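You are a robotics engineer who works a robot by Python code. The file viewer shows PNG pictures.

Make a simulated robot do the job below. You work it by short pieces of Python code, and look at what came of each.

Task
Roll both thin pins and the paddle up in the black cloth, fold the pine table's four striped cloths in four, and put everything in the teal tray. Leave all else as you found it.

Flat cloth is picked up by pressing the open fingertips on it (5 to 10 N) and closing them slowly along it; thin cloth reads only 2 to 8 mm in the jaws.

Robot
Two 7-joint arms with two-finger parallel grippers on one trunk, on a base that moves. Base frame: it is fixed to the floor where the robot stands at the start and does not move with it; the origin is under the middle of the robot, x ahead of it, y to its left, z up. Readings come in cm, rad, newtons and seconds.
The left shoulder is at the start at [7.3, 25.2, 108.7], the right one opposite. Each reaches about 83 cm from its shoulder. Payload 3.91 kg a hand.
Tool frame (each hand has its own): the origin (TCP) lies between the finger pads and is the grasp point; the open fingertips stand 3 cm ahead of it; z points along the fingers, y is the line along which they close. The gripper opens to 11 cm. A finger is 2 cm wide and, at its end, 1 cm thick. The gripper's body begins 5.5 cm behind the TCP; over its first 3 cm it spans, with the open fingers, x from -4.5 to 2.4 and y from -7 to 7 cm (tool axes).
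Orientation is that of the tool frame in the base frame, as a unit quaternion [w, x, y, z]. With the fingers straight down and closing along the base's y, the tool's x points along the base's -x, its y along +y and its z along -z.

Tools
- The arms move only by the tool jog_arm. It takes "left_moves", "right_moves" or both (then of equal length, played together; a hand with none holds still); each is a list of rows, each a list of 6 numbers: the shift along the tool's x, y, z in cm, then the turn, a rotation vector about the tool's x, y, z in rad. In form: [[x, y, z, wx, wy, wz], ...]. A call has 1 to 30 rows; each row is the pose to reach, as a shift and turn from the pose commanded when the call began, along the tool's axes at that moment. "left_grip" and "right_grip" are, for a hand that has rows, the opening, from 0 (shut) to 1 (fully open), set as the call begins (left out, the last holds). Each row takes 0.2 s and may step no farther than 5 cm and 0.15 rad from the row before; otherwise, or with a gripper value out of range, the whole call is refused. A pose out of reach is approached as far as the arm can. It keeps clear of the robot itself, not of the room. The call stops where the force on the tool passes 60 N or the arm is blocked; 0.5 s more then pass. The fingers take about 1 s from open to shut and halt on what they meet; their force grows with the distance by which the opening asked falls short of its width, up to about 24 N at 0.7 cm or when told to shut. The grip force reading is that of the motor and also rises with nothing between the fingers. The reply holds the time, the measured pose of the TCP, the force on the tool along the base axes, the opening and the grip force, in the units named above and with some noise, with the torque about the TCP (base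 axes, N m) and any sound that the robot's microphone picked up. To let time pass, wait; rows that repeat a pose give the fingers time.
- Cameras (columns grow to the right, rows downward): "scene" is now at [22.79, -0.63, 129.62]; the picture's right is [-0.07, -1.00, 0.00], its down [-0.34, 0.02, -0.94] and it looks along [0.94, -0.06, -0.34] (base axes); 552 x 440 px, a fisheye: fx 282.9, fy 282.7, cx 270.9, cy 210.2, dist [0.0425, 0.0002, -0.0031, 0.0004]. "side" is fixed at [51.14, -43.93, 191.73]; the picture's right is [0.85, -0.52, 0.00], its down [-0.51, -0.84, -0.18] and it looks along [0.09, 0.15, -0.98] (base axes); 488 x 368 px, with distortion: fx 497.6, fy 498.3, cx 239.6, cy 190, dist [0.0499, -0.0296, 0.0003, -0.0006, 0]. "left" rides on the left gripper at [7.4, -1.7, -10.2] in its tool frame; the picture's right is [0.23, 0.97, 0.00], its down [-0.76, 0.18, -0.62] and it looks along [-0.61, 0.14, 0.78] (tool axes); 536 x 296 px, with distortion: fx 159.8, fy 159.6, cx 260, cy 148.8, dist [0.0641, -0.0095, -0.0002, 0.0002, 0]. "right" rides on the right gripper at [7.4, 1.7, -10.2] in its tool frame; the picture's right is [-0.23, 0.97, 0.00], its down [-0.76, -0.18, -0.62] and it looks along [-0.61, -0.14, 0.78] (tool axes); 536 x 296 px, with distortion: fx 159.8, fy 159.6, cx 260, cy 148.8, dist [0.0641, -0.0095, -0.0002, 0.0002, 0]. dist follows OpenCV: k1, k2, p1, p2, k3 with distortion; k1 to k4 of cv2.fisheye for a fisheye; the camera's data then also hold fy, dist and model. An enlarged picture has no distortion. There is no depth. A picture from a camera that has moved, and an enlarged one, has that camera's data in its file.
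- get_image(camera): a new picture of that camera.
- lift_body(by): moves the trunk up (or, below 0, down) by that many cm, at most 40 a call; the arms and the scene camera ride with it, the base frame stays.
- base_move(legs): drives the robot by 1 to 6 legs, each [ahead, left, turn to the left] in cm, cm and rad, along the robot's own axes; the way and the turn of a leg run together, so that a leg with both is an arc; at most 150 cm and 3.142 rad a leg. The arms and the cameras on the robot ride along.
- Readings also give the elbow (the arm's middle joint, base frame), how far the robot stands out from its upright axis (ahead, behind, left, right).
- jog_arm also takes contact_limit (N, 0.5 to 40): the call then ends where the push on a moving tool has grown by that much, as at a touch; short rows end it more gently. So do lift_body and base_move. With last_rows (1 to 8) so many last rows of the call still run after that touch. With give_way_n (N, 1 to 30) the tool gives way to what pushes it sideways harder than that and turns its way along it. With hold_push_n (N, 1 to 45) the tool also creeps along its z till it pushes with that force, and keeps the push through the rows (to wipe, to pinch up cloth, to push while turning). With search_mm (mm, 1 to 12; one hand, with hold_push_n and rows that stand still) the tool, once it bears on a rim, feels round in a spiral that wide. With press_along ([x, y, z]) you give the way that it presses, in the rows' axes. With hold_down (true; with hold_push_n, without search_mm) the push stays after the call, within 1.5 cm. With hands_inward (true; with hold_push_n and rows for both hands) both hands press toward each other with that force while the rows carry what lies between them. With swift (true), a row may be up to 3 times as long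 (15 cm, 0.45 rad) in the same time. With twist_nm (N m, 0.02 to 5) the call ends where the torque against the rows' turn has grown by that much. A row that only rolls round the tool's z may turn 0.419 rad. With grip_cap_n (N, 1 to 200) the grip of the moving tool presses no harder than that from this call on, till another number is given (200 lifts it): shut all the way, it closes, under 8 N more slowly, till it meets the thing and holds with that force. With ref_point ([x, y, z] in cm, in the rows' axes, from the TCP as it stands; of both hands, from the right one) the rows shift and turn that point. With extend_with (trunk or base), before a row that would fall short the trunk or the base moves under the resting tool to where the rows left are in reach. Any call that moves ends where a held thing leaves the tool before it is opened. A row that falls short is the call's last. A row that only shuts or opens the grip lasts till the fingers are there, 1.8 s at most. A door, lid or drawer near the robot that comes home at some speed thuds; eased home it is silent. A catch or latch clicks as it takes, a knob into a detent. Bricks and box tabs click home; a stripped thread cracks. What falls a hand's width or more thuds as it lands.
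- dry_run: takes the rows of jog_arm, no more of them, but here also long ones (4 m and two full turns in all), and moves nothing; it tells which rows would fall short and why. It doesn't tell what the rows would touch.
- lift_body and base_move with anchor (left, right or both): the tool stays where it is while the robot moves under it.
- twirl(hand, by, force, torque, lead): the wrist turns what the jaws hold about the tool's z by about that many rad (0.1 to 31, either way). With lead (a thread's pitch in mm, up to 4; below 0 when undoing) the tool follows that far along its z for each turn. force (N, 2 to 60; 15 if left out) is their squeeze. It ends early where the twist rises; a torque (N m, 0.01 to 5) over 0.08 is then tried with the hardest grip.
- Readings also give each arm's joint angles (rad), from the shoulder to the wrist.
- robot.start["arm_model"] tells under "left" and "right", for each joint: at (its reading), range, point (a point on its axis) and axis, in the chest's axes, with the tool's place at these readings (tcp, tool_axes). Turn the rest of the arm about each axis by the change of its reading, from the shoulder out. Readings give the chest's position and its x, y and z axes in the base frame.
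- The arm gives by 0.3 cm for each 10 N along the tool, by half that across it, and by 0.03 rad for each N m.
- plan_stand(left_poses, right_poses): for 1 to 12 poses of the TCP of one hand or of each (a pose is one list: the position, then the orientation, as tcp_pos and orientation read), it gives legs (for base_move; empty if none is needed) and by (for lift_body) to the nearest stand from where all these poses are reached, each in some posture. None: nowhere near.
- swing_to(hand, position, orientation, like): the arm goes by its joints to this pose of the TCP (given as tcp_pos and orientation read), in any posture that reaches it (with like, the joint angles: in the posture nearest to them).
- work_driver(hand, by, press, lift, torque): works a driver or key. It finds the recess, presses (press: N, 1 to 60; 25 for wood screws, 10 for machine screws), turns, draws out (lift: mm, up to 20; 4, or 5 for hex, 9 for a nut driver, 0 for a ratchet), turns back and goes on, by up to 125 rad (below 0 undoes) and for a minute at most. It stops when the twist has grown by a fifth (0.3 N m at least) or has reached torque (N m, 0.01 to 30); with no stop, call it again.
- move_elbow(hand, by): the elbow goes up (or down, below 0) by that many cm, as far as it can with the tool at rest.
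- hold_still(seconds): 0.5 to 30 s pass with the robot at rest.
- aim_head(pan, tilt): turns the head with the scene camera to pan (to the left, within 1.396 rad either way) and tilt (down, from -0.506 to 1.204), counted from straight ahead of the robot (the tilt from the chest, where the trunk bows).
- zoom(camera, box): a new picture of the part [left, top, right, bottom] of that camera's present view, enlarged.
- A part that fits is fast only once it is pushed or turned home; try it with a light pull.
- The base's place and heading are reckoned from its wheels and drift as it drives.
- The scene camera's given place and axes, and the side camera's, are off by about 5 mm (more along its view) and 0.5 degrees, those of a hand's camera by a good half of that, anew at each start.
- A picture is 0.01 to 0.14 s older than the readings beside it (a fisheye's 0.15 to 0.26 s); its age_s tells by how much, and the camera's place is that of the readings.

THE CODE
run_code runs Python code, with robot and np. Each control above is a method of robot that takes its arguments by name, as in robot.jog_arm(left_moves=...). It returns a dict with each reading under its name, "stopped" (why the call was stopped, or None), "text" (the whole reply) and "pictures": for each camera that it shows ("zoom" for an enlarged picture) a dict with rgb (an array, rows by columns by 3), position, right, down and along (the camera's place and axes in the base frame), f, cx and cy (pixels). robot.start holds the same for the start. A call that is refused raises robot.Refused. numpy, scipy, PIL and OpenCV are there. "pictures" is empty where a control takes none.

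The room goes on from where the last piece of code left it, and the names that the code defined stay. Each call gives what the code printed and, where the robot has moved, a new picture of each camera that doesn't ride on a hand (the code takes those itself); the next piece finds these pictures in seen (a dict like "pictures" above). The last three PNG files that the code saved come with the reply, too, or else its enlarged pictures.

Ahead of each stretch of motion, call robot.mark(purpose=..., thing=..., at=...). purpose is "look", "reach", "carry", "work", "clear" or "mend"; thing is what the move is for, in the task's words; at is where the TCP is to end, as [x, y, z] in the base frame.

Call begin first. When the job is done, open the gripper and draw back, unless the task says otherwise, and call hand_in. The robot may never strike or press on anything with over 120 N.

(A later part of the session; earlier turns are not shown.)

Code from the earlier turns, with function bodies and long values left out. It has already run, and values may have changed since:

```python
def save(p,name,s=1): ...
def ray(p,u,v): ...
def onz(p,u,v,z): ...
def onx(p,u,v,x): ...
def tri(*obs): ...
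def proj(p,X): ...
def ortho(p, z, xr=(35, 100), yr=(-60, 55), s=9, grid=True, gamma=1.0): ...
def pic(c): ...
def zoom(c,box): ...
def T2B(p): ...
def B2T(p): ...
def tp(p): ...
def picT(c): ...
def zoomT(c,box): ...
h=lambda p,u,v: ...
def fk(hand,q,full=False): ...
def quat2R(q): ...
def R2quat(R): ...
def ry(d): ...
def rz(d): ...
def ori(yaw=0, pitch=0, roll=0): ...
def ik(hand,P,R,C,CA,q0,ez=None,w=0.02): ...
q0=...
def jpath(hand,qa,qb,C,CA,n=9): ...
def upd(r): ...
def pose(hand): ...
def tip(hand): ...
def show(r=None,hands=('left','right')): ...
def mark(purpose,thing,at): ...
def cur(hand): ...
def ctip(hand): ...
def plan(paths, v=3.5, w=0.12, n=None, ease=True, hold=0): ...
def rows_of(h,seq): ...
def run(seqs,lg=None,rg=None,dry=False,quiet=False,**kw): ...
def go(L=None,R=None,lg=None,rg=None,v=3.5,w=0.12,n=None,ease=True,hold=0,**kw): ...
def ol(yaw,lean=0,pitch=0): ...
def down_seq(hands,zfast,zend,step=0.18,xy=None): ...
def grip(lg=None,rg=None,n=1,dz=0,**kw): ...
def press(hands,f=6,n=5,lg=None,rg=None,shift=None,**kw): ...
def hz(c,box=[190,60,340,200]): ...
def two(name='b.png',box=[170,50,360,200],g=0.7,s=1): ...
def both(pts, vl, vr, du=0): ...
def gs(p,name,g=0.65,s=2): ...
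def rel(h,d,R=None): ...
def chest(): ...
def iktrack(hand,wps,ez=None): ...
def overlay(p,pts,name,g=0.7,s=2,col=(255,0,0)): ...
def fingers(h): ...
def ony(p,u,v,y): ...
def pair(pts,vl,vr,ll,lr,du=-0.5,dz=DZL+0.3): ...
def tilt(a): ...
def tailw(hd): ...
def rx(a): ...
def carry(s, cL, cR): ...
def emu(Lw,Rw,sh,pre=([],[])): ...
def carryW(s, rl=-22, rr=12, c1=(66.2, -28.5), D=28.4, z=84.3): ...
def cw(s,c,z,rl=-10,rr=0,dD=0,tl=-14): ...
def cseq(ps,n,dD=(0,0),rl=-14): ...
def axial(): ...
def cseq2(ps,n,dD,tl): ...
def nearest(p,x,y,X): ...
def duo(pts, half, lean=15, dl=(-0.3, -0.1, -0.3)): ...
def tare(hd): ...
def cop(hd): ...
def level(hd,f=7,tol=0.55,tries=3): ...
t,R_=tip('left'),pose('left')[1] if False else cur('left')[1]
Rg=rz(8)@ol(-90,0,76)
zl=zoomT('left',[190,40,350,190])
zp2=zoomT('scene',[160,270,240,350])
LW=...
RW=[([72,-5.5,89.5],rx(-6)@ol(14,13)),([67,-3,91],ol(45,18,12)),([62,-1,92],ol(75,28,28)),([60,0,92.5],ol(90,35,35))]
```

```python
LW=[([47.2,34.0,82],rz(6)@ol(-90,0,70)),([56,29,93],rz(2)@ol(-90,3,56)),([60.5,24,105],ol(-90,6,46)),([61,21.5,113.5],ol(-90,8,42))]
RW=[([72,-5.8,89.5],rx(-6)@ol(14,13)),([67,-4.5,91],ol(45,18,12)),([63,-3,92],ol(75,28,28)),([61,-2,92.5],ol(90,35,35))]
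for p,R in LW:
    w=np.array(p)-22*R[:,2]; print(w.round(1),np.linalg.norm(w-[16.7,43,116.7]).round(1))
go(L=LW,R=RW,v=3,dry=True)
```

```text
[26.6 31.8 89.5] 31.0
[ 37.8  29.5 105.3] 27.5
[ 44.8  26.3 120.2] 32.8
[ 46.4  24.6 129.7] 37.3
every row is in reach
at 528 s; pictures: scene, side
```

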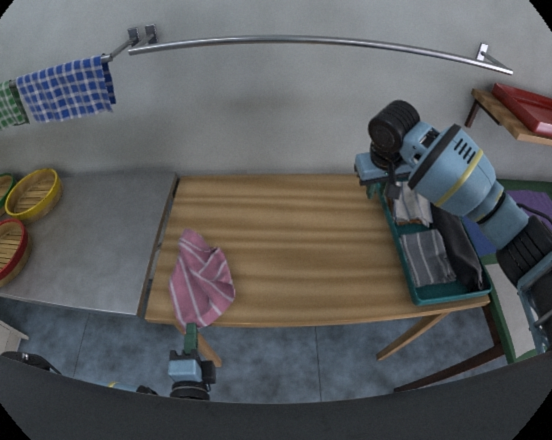

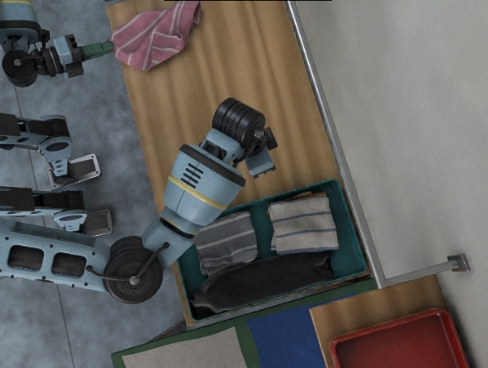

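```python
LW=[([47.2,34.0,82],rz(6)@ol(-90,0,70)),([57,30,93],rz(2)@ol(-90,3,56)),([61,27.5,105],ol(-90,8,46)),([61.5,26.5,113.5],ol(-90,12,42))]
RW=[([72,-5.5,89.5],rx(-6)@ol(14,13)),([67,-3,91],ol(45,18,12)),([63,0,92],ol(75,28,28)),([61,2,92.5],ol(90,35,35))]
mark('work','pink striped cloth',LW[-1][0])
go(L=LW,R=RW,v=3)
zs=zoomT('scene',[150,130,310,310]); gs(zs,'a1.png',0.7,2)
zd=zoomT('side',[120,0,260,120]); gs(zd,'a2.png',0.7,2)
gs(picT('right'),'a3.png',0.7,2)
```

```text
t 531.8 stopped: None
left tip [ 61.41  26.26 113.14] z [ 0.65 -0.2  -0.73] y [ 0.75 -0.01  0.66] F [-0.  -0.9  0.6] w 0.19 g 24.1 el [ 47.  58. 115.] q [ 1.91  0.52 -1.01  2.15  1.05 -1.78 -0.26]
right tip [60.98  2.03 92.13] z [ 0.47  0.57 -0.67] y [-0.82  0.   -0.57] F [ 1.4  0.6 -0.8] w 2.21 g 0.0 el [ 31. -35. 105.] q [ 1.31  1.07 -1.05  2.16  1.15 -0.83 -0.74]
>> ["left joints allow a turn about the tool's z of: [2.967, -3.316]", "right joints allow a turn about the tool's z of: [4.712, -2.443]"]
at 533 s; pictures: scene, side, a1.png, a2.png, a3.png
```

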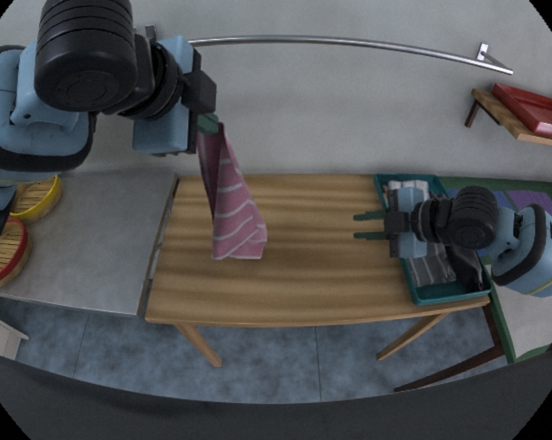

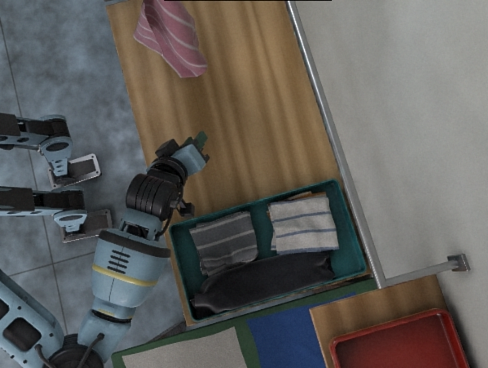

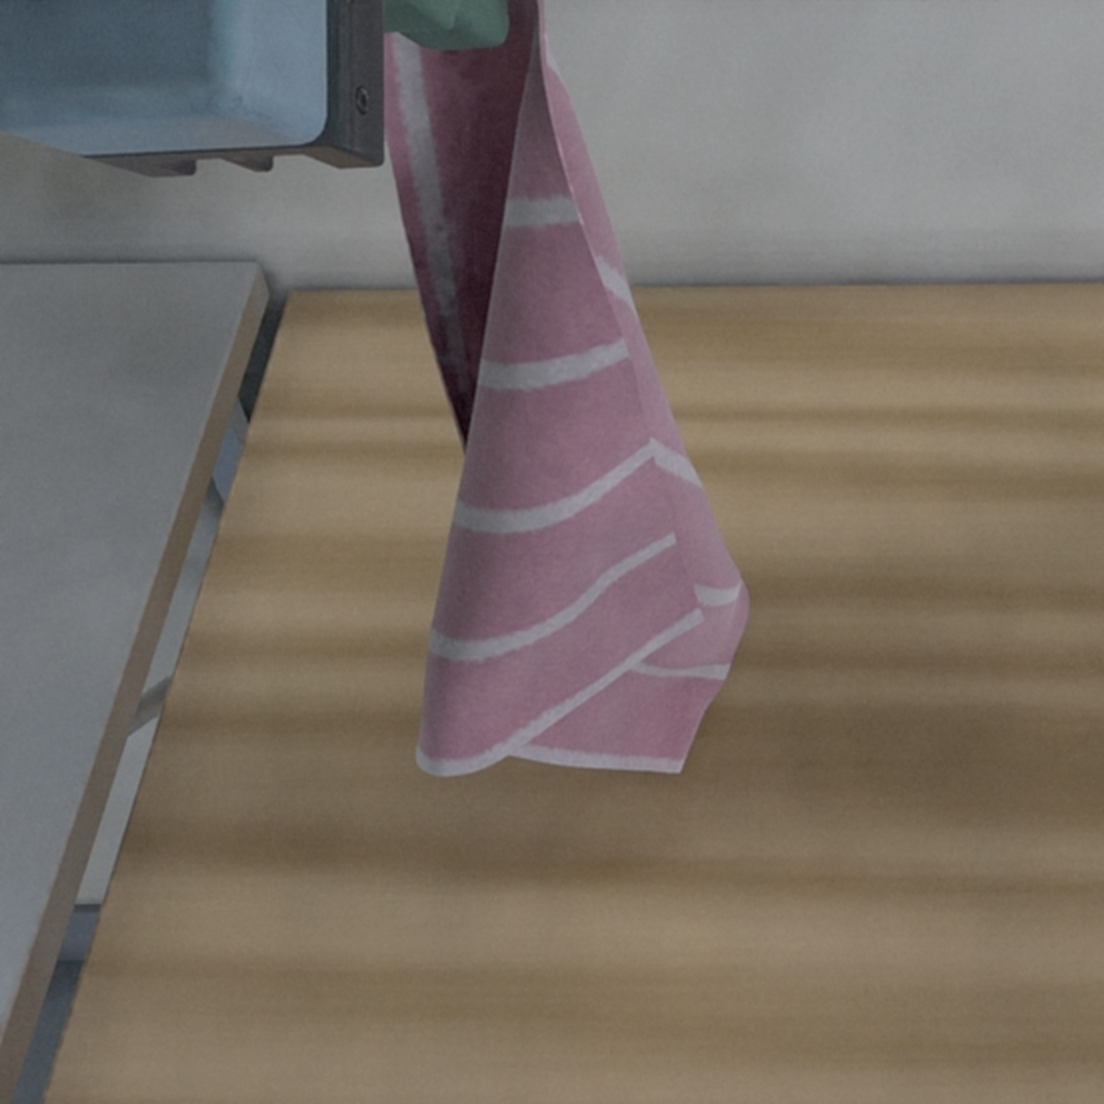

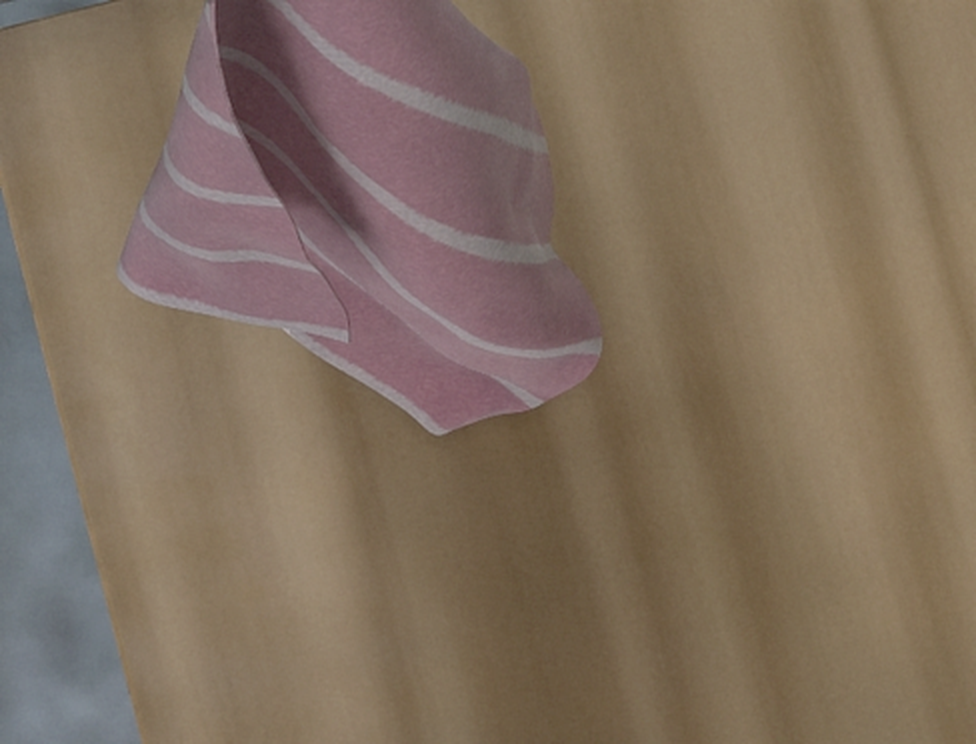

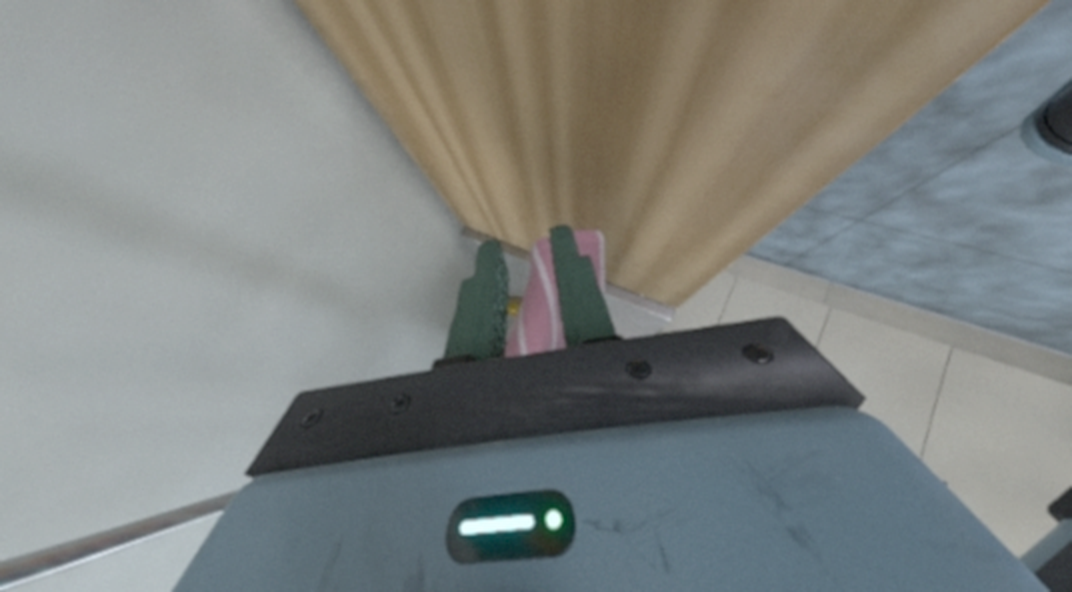

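```python
zs=zoomT('scene',[205,195,280,270]); gs(zs,'a1.png',0.7,2)
zd=zoomT('side',[128,10,213,85]); gs(zd,'a2.png',0.7,2)
gs(picT('left'),'a3.png',0.7,2)
```

```text
at 538 s; pictures: a1.png, a2.png, a3.png
```

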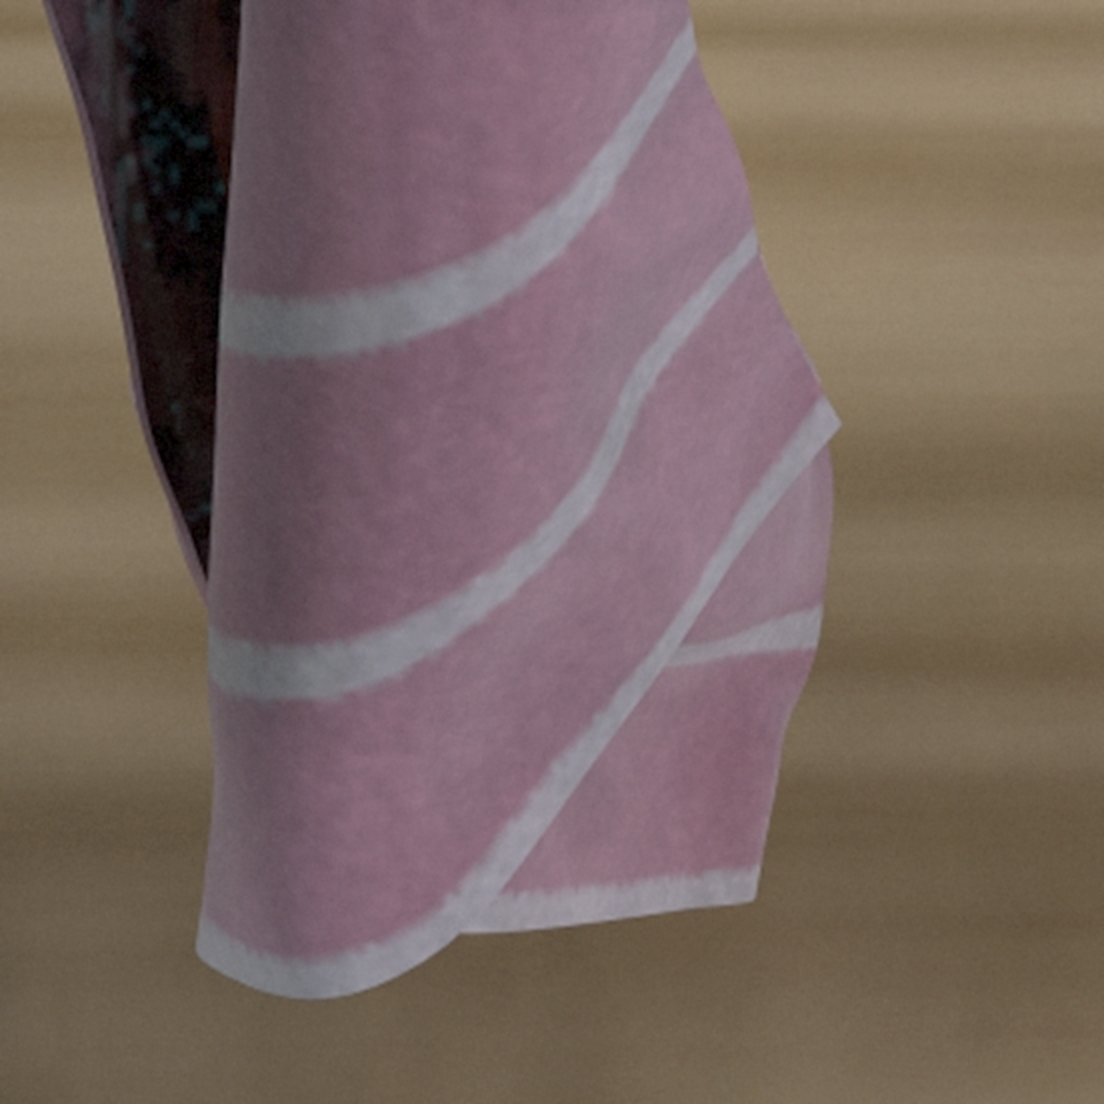

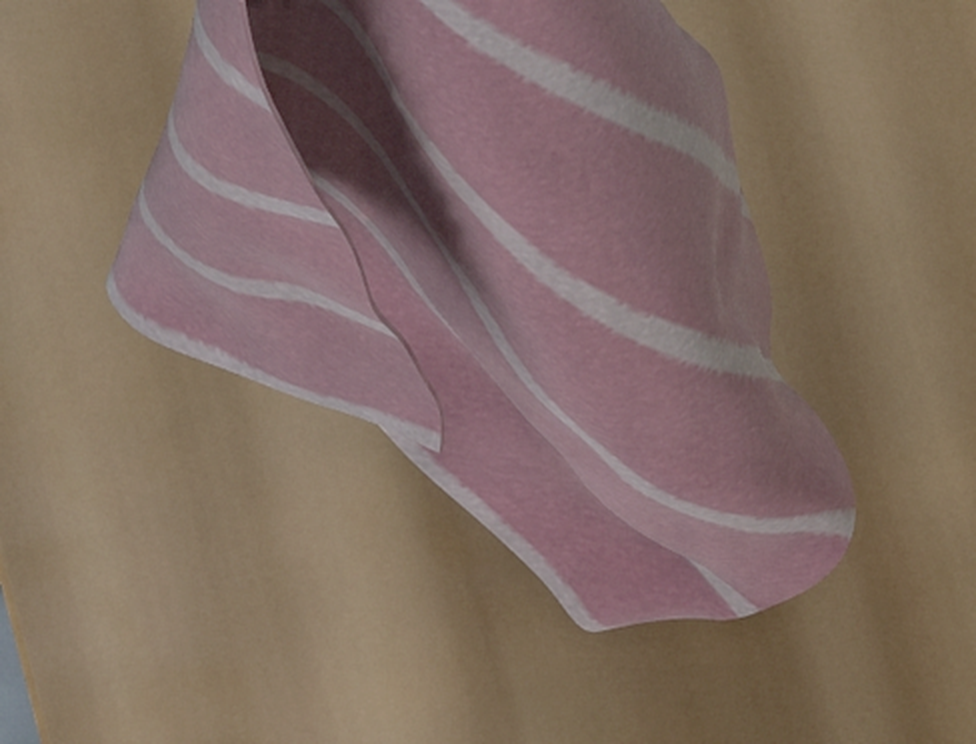

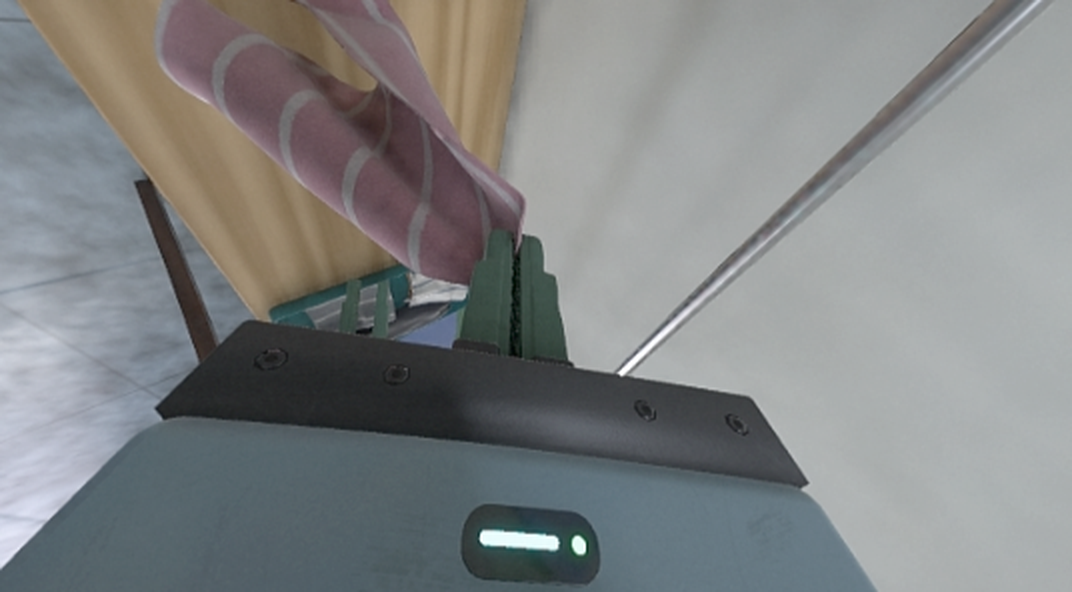

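```python
B=tri(h(zs,842,425),h(zd,440,452));S6=tri(h(zs,755,240),h(zd,392,333));S5=tri(h(zs,693,35),h(zd,338,220))
print(B,S6,S5,'D',tri(h(zs,755,900),h(zd,592,632)))
def match(pa,pt,pb,poly):
    poly=np.array(poly,float);pts=np.vstack([np.linspace(poly[i],poly[i+1],40) for i in range(len(poly)-1)])
    rs=[tri(h(pa,*pt),h(pb,*q)) for q in pts];k=int(np.argmin([r[1][0] for r in rs]));return rs[k],pts[k].round()
for pt in [(790,484),(745,540),(690,630),(620,728),(540,840)]: print('s7',match(zs,pt,zd,[(440,452),(380,423),(300,398),(220,370),(150,340),(115,310)]))
for pt in [(700,305),(645,375),(590,490),(500,580)]: print('s6',match(zs,pt,zd,[(392,333),(340,306),(285,291),(230,283),(180,255),(145,210)]))
import time
for i in range(4):
    q=zoomT('side',[128,10,213,85]); save(q,f'q{i}.png'); globals()[f'q{i}']=q; time.sleep(0.2)
save(np.vstack([np.hstack([q0['rgb'],q1['rgb']]),np.hstack([q2['rgb'],q3['rgb']])]),'a1.png')
import os
for i in range(4): os.remove(f'q{i}.png')
```

```text
(array([58.94, 19.89, 94.94]), [0.05, 0.05]) (array([58.71, 20.79, 98.58]), [0.03, 0.03]) (array([ 58.36,  21.32, 102.3 ]), [0.03, 0.03]) D (array([60.97, 21.53, 80.98]), [0.09, 0.09])
s7 ((array([58.32, 20.54, 94.64]), [0.0, 0.0]), array([406., 436.]))
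s7 ((array([58.19, 21.11, 93.71]), [0.0, 0.0]), array([400., 433.]))
s7 ((array([58.53, 21.91, 91.37]), [0.0, 0.0]), array([423., 444.]))
s7 ((array([58.62, 22.94, 89.07]), [0.0, 0.0]), array([431., 448.]))
s7 ((array([58.7 , 24.2 , 86.29]), [0.0, 0.0]), array([438., 451.]))
s6 ((array([58.35, 21.45, 97.9 ]), [0.0, 0.0]), array([372., 323.]))
s6 ((array([58.23, 22.13, 96.8 ]), [0.0, 0.0]), array([367., 320.]))
s6 ((array([58.57, 23.  , 94.25]), [0.05, 0.05]), array([392., 333.]))
s6 ((array([58.21, 24.13, 92.88]), [0.0, 0.0]), array([372., 323.]))
at 540 s; pictures: a1.png
```

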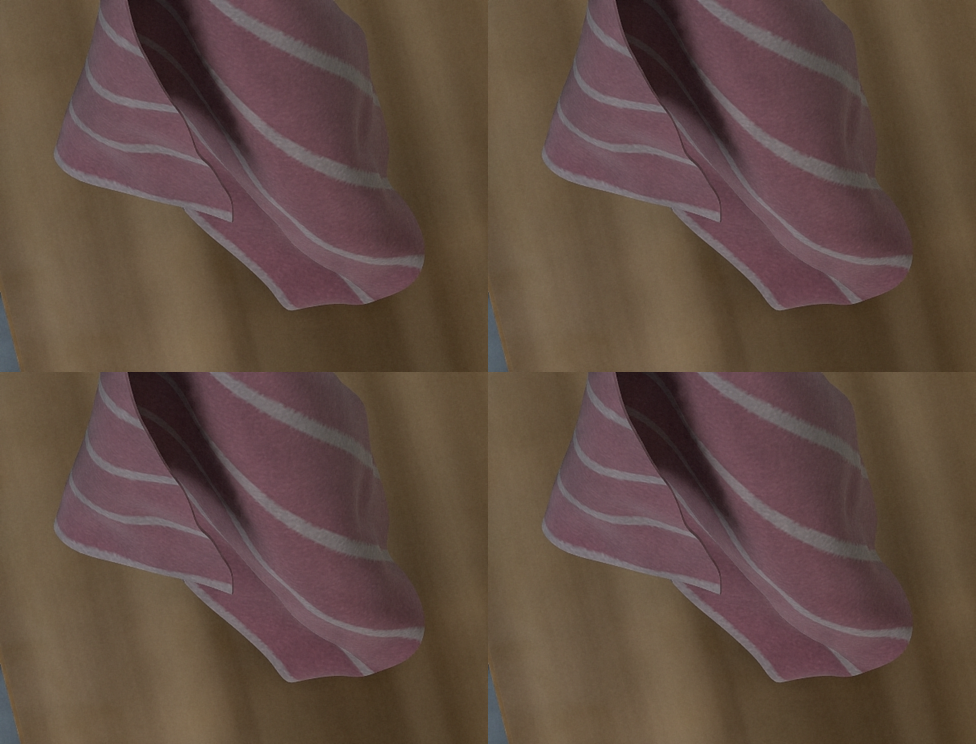

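```python
zs=zoomT('scene',[205,195,280,270]); gs(zs,'a1.png',0.7,2)
zd=zoomT('side',[128,10,213,85]); gs(zd,'a2.png',0.7,2)
pl=zoomT('left',[60,0,280,170]); gs(pl,'a3.png',0.7,2)
```

```text
at 540 s; pictures: a1.png, a2.png, a3.png
```

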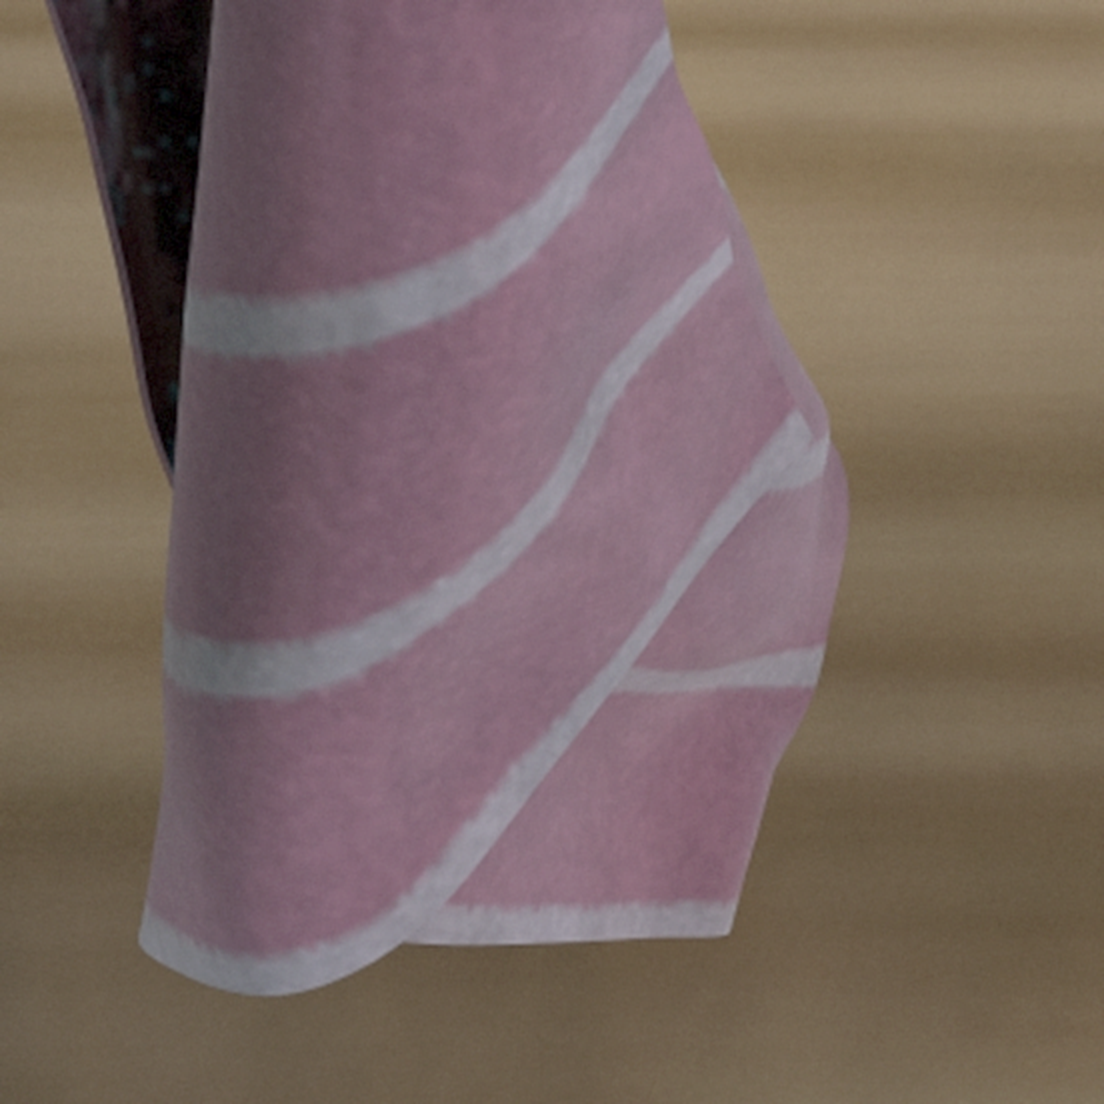

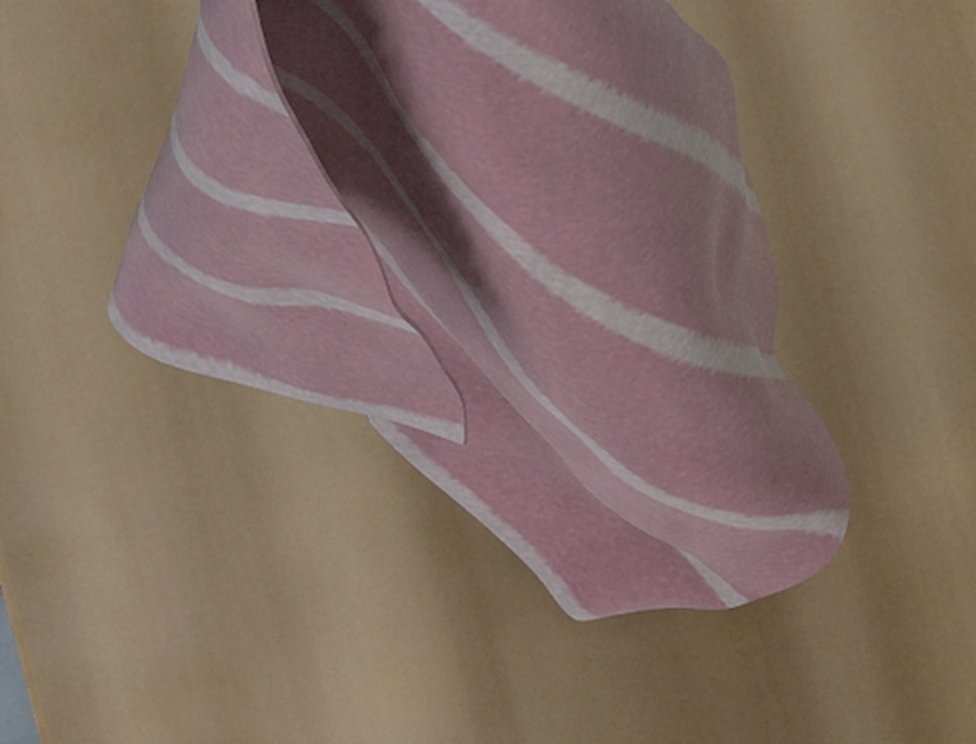

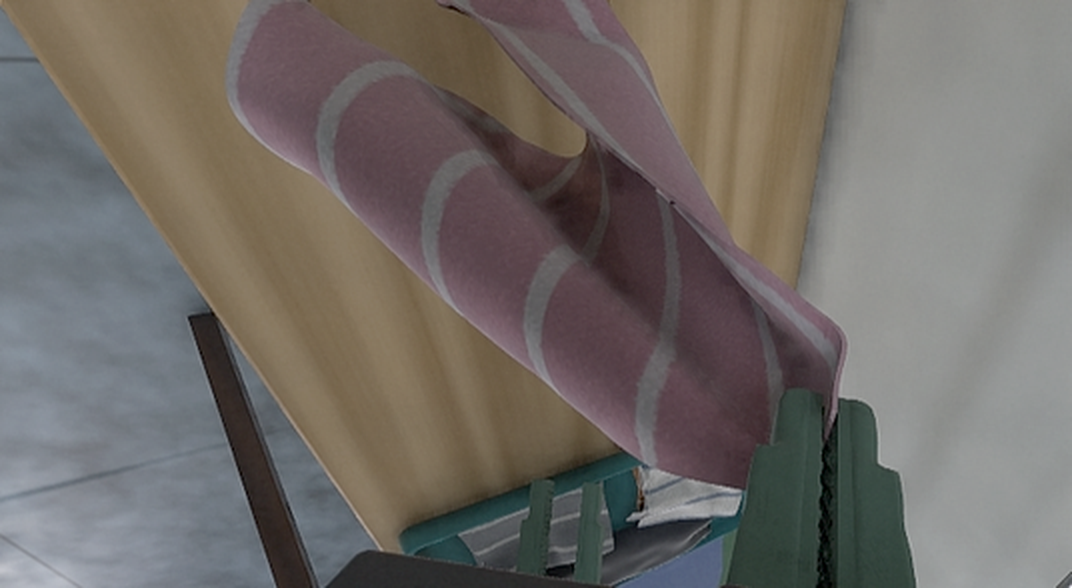

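```python
B=tri(h(zs,813,440),h(zd,465,444));S6=tri(h(zs,731,250),h(zd,415,325));S5=tri(h(zs,669,48),h(zd,356,218))
print(B,S6,S5)
B=B[0];S6=S6[0];S5=S5[0]
e=(S5-B)/np.linalg.norm(S5-B);print('e',e)
def onplane(p,x,y,P0,n):
    o,d=ray(*h(p,x,y));return (o+d*((P0-o)@n)/(d@n)).round(2)
for q in [(420,428),(370,413),(280,398),(200,375),(140,355),(112,318)]: print('s7 side',onplane(zd,*q,B,e))
for q in [(765,493),(705,555),(630,675),(540,790),(420,935)]: print('s7 scene',onplane(zs,*q,B,e))
for q in [(370,314),(300,296),(240,293),(180,262)]: print('s6 side',onplane(zd,*q,S6,e))
for q in [(660,320),(600,400),(550,510),(450,595)]: print('s6 scene',onplane(zs,*q,S6,e))
print('middle layer s5,s6',[onplane(zd,*q,S5,np.array([0,0,1.])) for q in [(400,275),(470,360)]])
print(tip('left'),np.linalg.norm(tip('left')-B))
```

```text
(array([59.44, 20.32, 94.05]), [0.0, 0.0]) (array([59.17, 21.14, 97.91]), [0.01, 0.01]) (array([ 58.7 ,  21.6 , 101.74]), [0.01, 0.01])
e [-0.09  0.16  0.98]
s7 side [58.62 21.02 93.85]
s7 side [57.69 21.74 93.64]
s7 side [55.93 22.77 93.3 ]
s7 side [54.4  23.91 92.97]
s7 side [53.26 24.85 92.7 ]
s7 side [52.87 25.96 92.48]
s7 scene [58.76 20.88 93.89]
s7 scene [57.97 21.58 93.7 ]
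s7 scene [56.44 22.42 93.41]
s7 scene [55.03 23.4  93.11]
s7 scene [53.32 24.68 92.74]
s6 side [58.35 21.73 97.73]
s6 side [57.07 22.65 97.46]
s6 side [55.9  23.15 97.26]
s6 side [54.87 24.31 96.97]
s6 scene [58.3  21.91 97.7 ]
s6 scene [57.31 22.54 97.5 ]
s6 scene [55.93 23.02 97.29]
s6 scene [54.98 24.06 97.02]
middle layer s5,s6 [array([ 59.23,  20.22, 101.74]), array([ 60.1 ,  18.13, 101.74])]
[ 61.41  26.26 113.14] 20.092079522377926
at 540 s; pictures: none, as the robot has not moved
```

```python
LW=[([61.5,26.5,113.5],rz(-18)@ol(-90,12,42)),([61.5,26.5,113.5],rz(-35)@ol(-90,12,42))]
RW=[([59.8,9,95],rz(6)@ol(90,63,18)),([58.3,16,97],rz(16)@ol(90,90,0))]
go(L=LW,R=RW,v=2.5,w=0.1,dry=True)
```

```text
every row is in reach
at 540 s; pictures: scene, side
```

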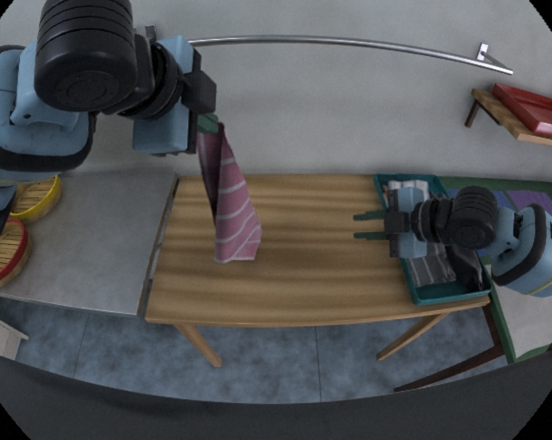

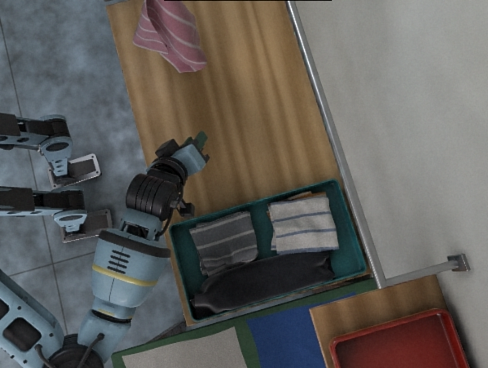

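```python
mark('reach','pink striped cloth',[56,24,97])
go(L=LW,R=RW,v=2.5,w=0.1,rg=3.6)
```

```text
t 543.0 stopped: None
left tip [ 61.44  26.27 113.14] z [ 0.41 -0.55 -0.73] y [ 0.61 -0.43  0.67] F [ 0.2 -1.4  0.5] w 0.19 g 23.7 el [ 44.  62. 112.] q [ 1.77  0.66 -0.85  2.04  1.39 -1.46 -0.99]
right tip [58.31 16.05 96.68] z [-0.27  0.96 -0.  ] y [-0.96 -0.27  0.  ] F [1.5 0.8 0.8] w 3.62 g 0.1 el [ 38. -22.  96.] q [ 1.19  0.54 -0.87  1.47  2.41 -1.2  -1.46]
>> ["left joints allow a turn about the tool's z of: [1.92, -4.189]", "right joints allow a turn about the tool's z of: [4.712, -1.745]"]
at 543 s; pictures: scene, side
```

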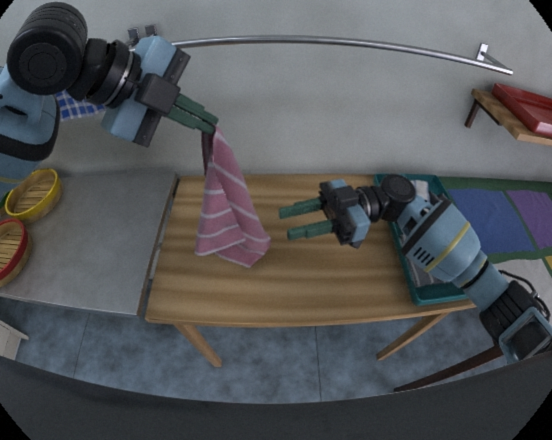

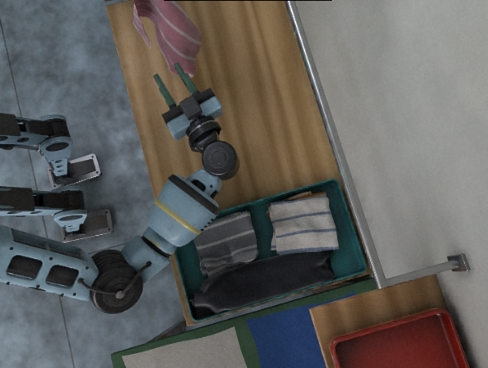

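```python
zs=zoomT('scene',[200,180,300,280]); gs(zs,'a1.png',0.7,2)
zd=zoomT('side',[115,10,225,110]); gs(zd,'a2.png',0.7,2)
zr=zoomT('right',[170,30,370,190]); gs(zr,'a3.png',0.7,2)
```

```text
at 544 s; pictures: a1.png, a2.png, a3.png
```

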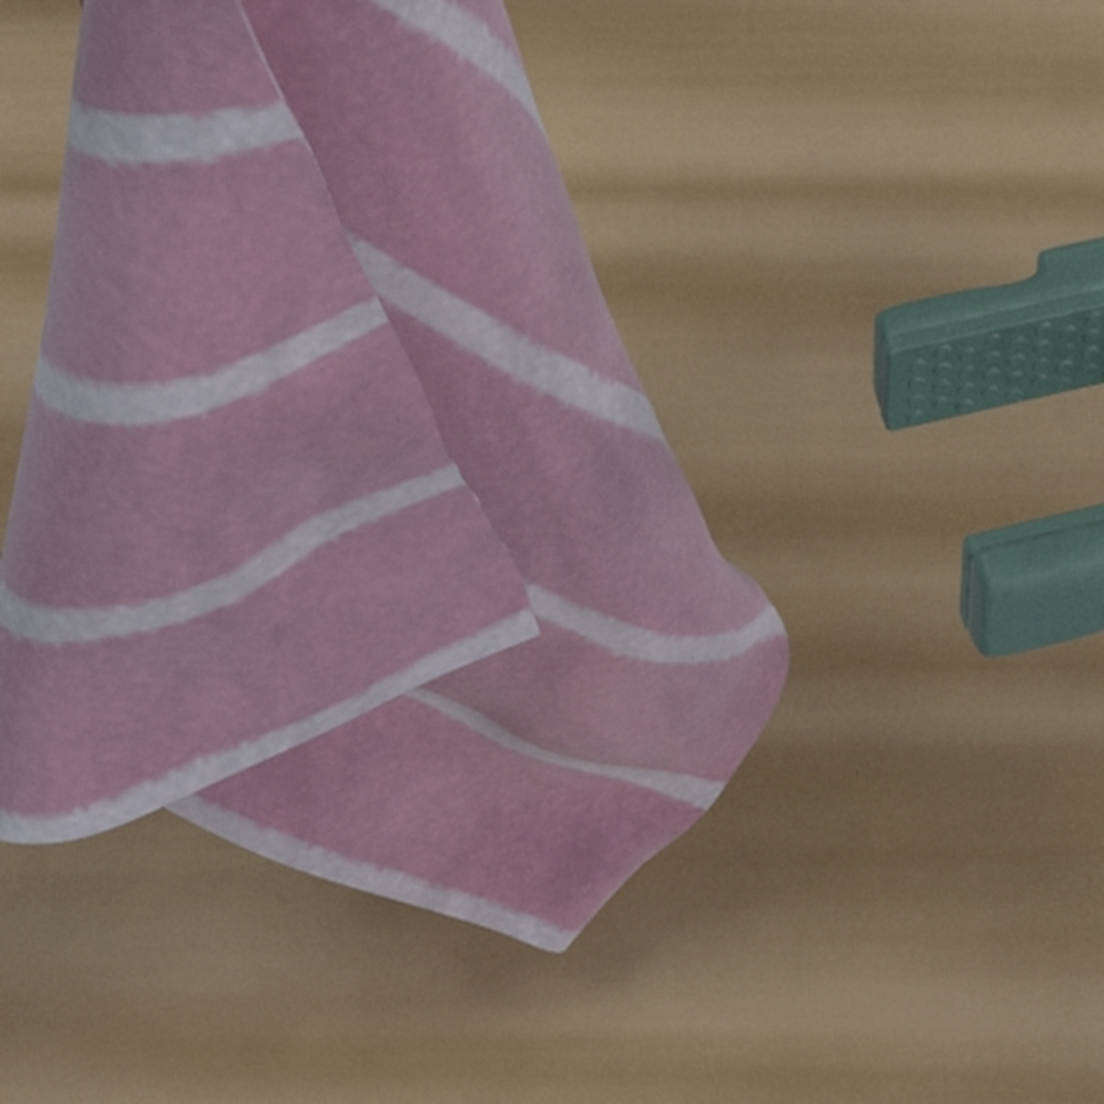

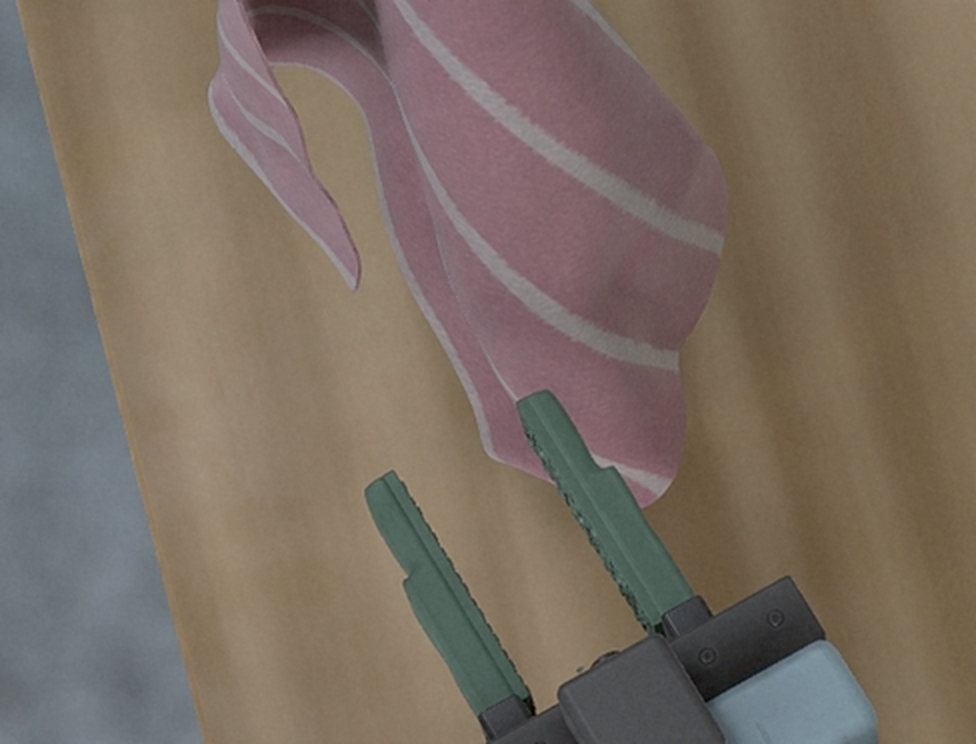

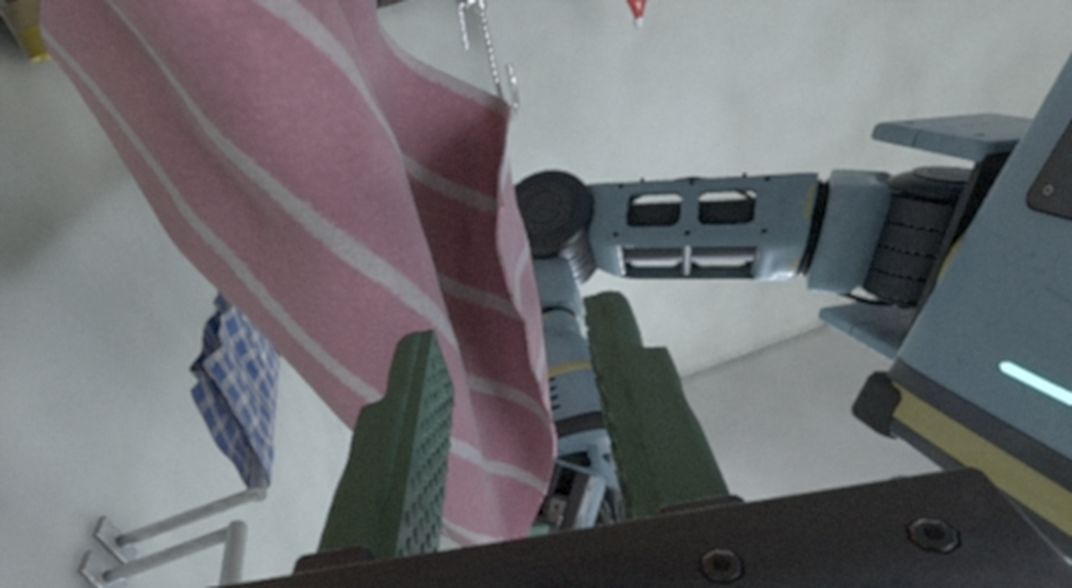

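```python
zs2=zoomT('scene',[200,180,300,280]); 
print('moved',np.abs(zs2['rgb'].astype(int)-zs['rgb']).mean())
B=tri(h(zs,540,635),h(zd,355,292));S6=tri(h(zs,462,475),h(zd,305,165));print(B,S6)
print('B r',tri(h(zs,540,635),h(zr,497,235)),proj(zr,B[0])*2,proj(zr,S6[0])*2)
print('S6 r',tri(h(zs,462,475),h(zr,523,317)))
print('S5 r',tri(h(zs,382,310),h(zr,545,375)))
# fingertip seen by scene+side, against its told place
t,R_=tip('right'),cur('right')[1]
print('far finger inner top',tri(h(zs,888,345),h(zd,519,403)), t-R_[:,1]*1.81-R_[:,0]*0.9)
print('near finger inner top',tri(h(zs,968,540),h(zd,392,472)), t+R_[:,1]*1.81-R_[:,0]*0.9)
gs(zs2,'a1.png',0.7,2)
```

```text
moved 1.5106004515858014
(array([56.52, 22.27, 94.26]), [0.04, 0.04]) (array([56.21, 23.35, 98.98]), [0.37, 0.37])
B r (array([56.12, 22.07, 95.91]), [0.66, 0.66]) [483.76 168.67] [516.09 290.47]
S6 r (array([55.96, 22.91, 99.6 ]), [0.42, 0.42])
S5 r (array([ 55.67,  23.7 , 103.07]), [0.17, 0.17])
far finger inner top (array([60.18, 16.72, 96.82]), [0.09, 0.09]) [60.05 16.55 97.58]
near finger inner top (array([56.36, 15.66, 96.84]), [0.03, 0.03]) [56.57 15.55 97.58]
at 544 s; pictures: a1.png
```

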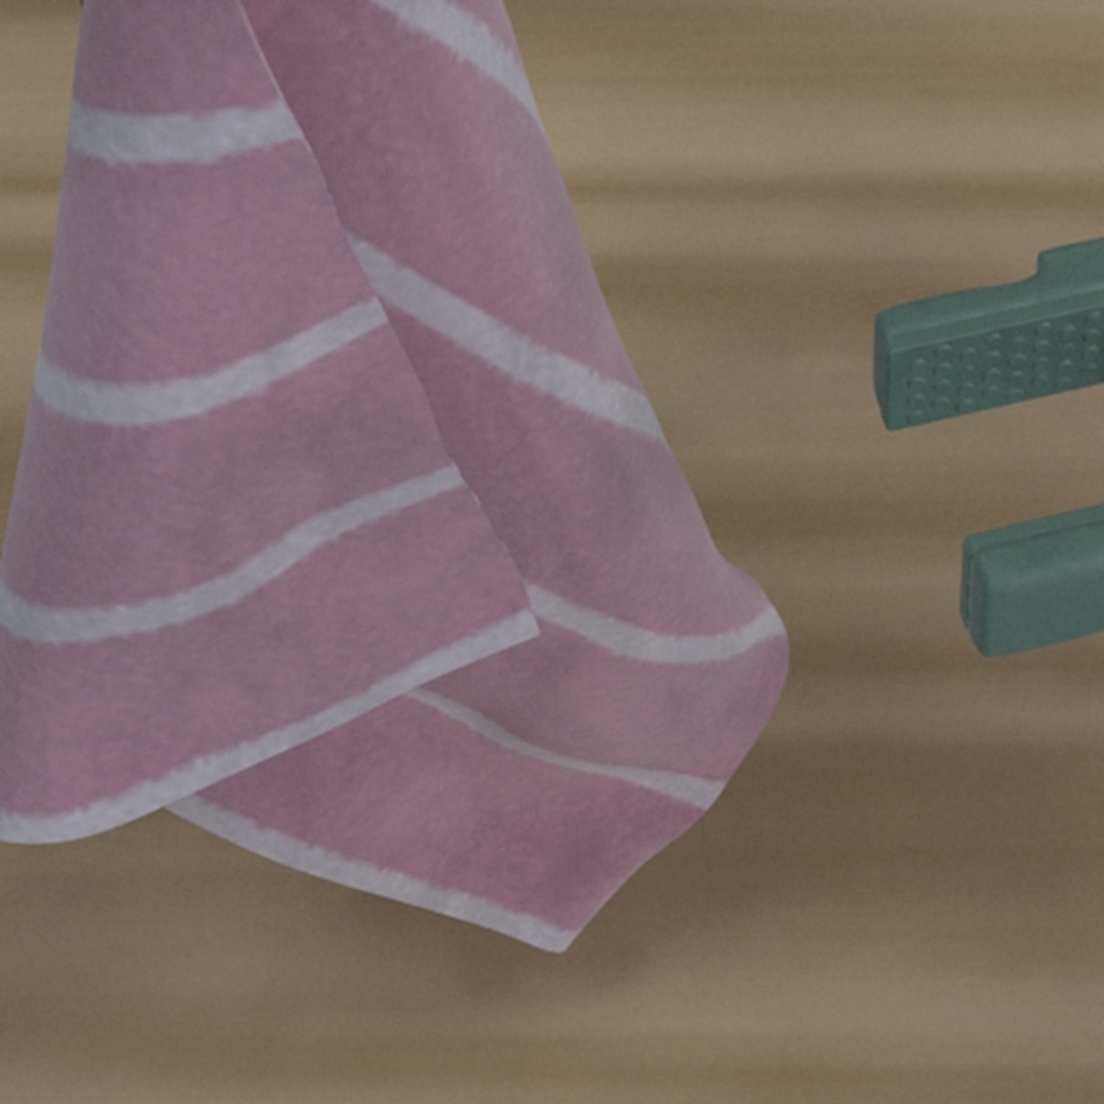

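```python
Rg=rz(17)@ol(90,94,0)
go(R=[([57.1,20.3,97.25],rz(16.5)@ol(90,92,0)),([55.9,24.3,97.45],Rg)],v=1.6,rg=3.0)
zr=zoomT('right',[170,30,370,190]); gs(zr,'a1.png',0.7,2)
grip(rg=0,n=1,grip_cap_n=200)
zs=zoomT('scene',[200,180,300,280]); gs(zs,'a2.png',0.7,2)
zd=zoomT('side',[115,10,225,110]); gs(zd,'a3.png',0.7,2)
```

```text
t 545.3 stopped: None
right tip [55.92 24.35 97.06] z [-0.29  0.95  0.07] y [-0.96 -0.29  0.  ] F [1.6 1.1 0.5] w 3.01 g 0.1 el [ 39. -17.  94.] q [ 1.18  0.39 -0.94  1.49  2.38 -1.06 -1.47]
>> ["right joints allow a turn about the tool's z of: [4.712, -1.745]"]
t 546.3 stopped: None
right tip [55.93 24.32 97.07] z [-0.29  0.95  0.07] y [-0.96 -0.29 -0.  ] F [1.5 0.9 0.6] w 0.19 g 23.9 el [ 39. -17.  94.] q [ 1.18  0.39 -0.94  1.49  2.38 -1.06 -1.47]
>> ["right joints allow a turn about the tool's z of: [4.712, -1.745]"]
at 547 s; pictures: scene, side, a1.png, a2.png, a3.png
```

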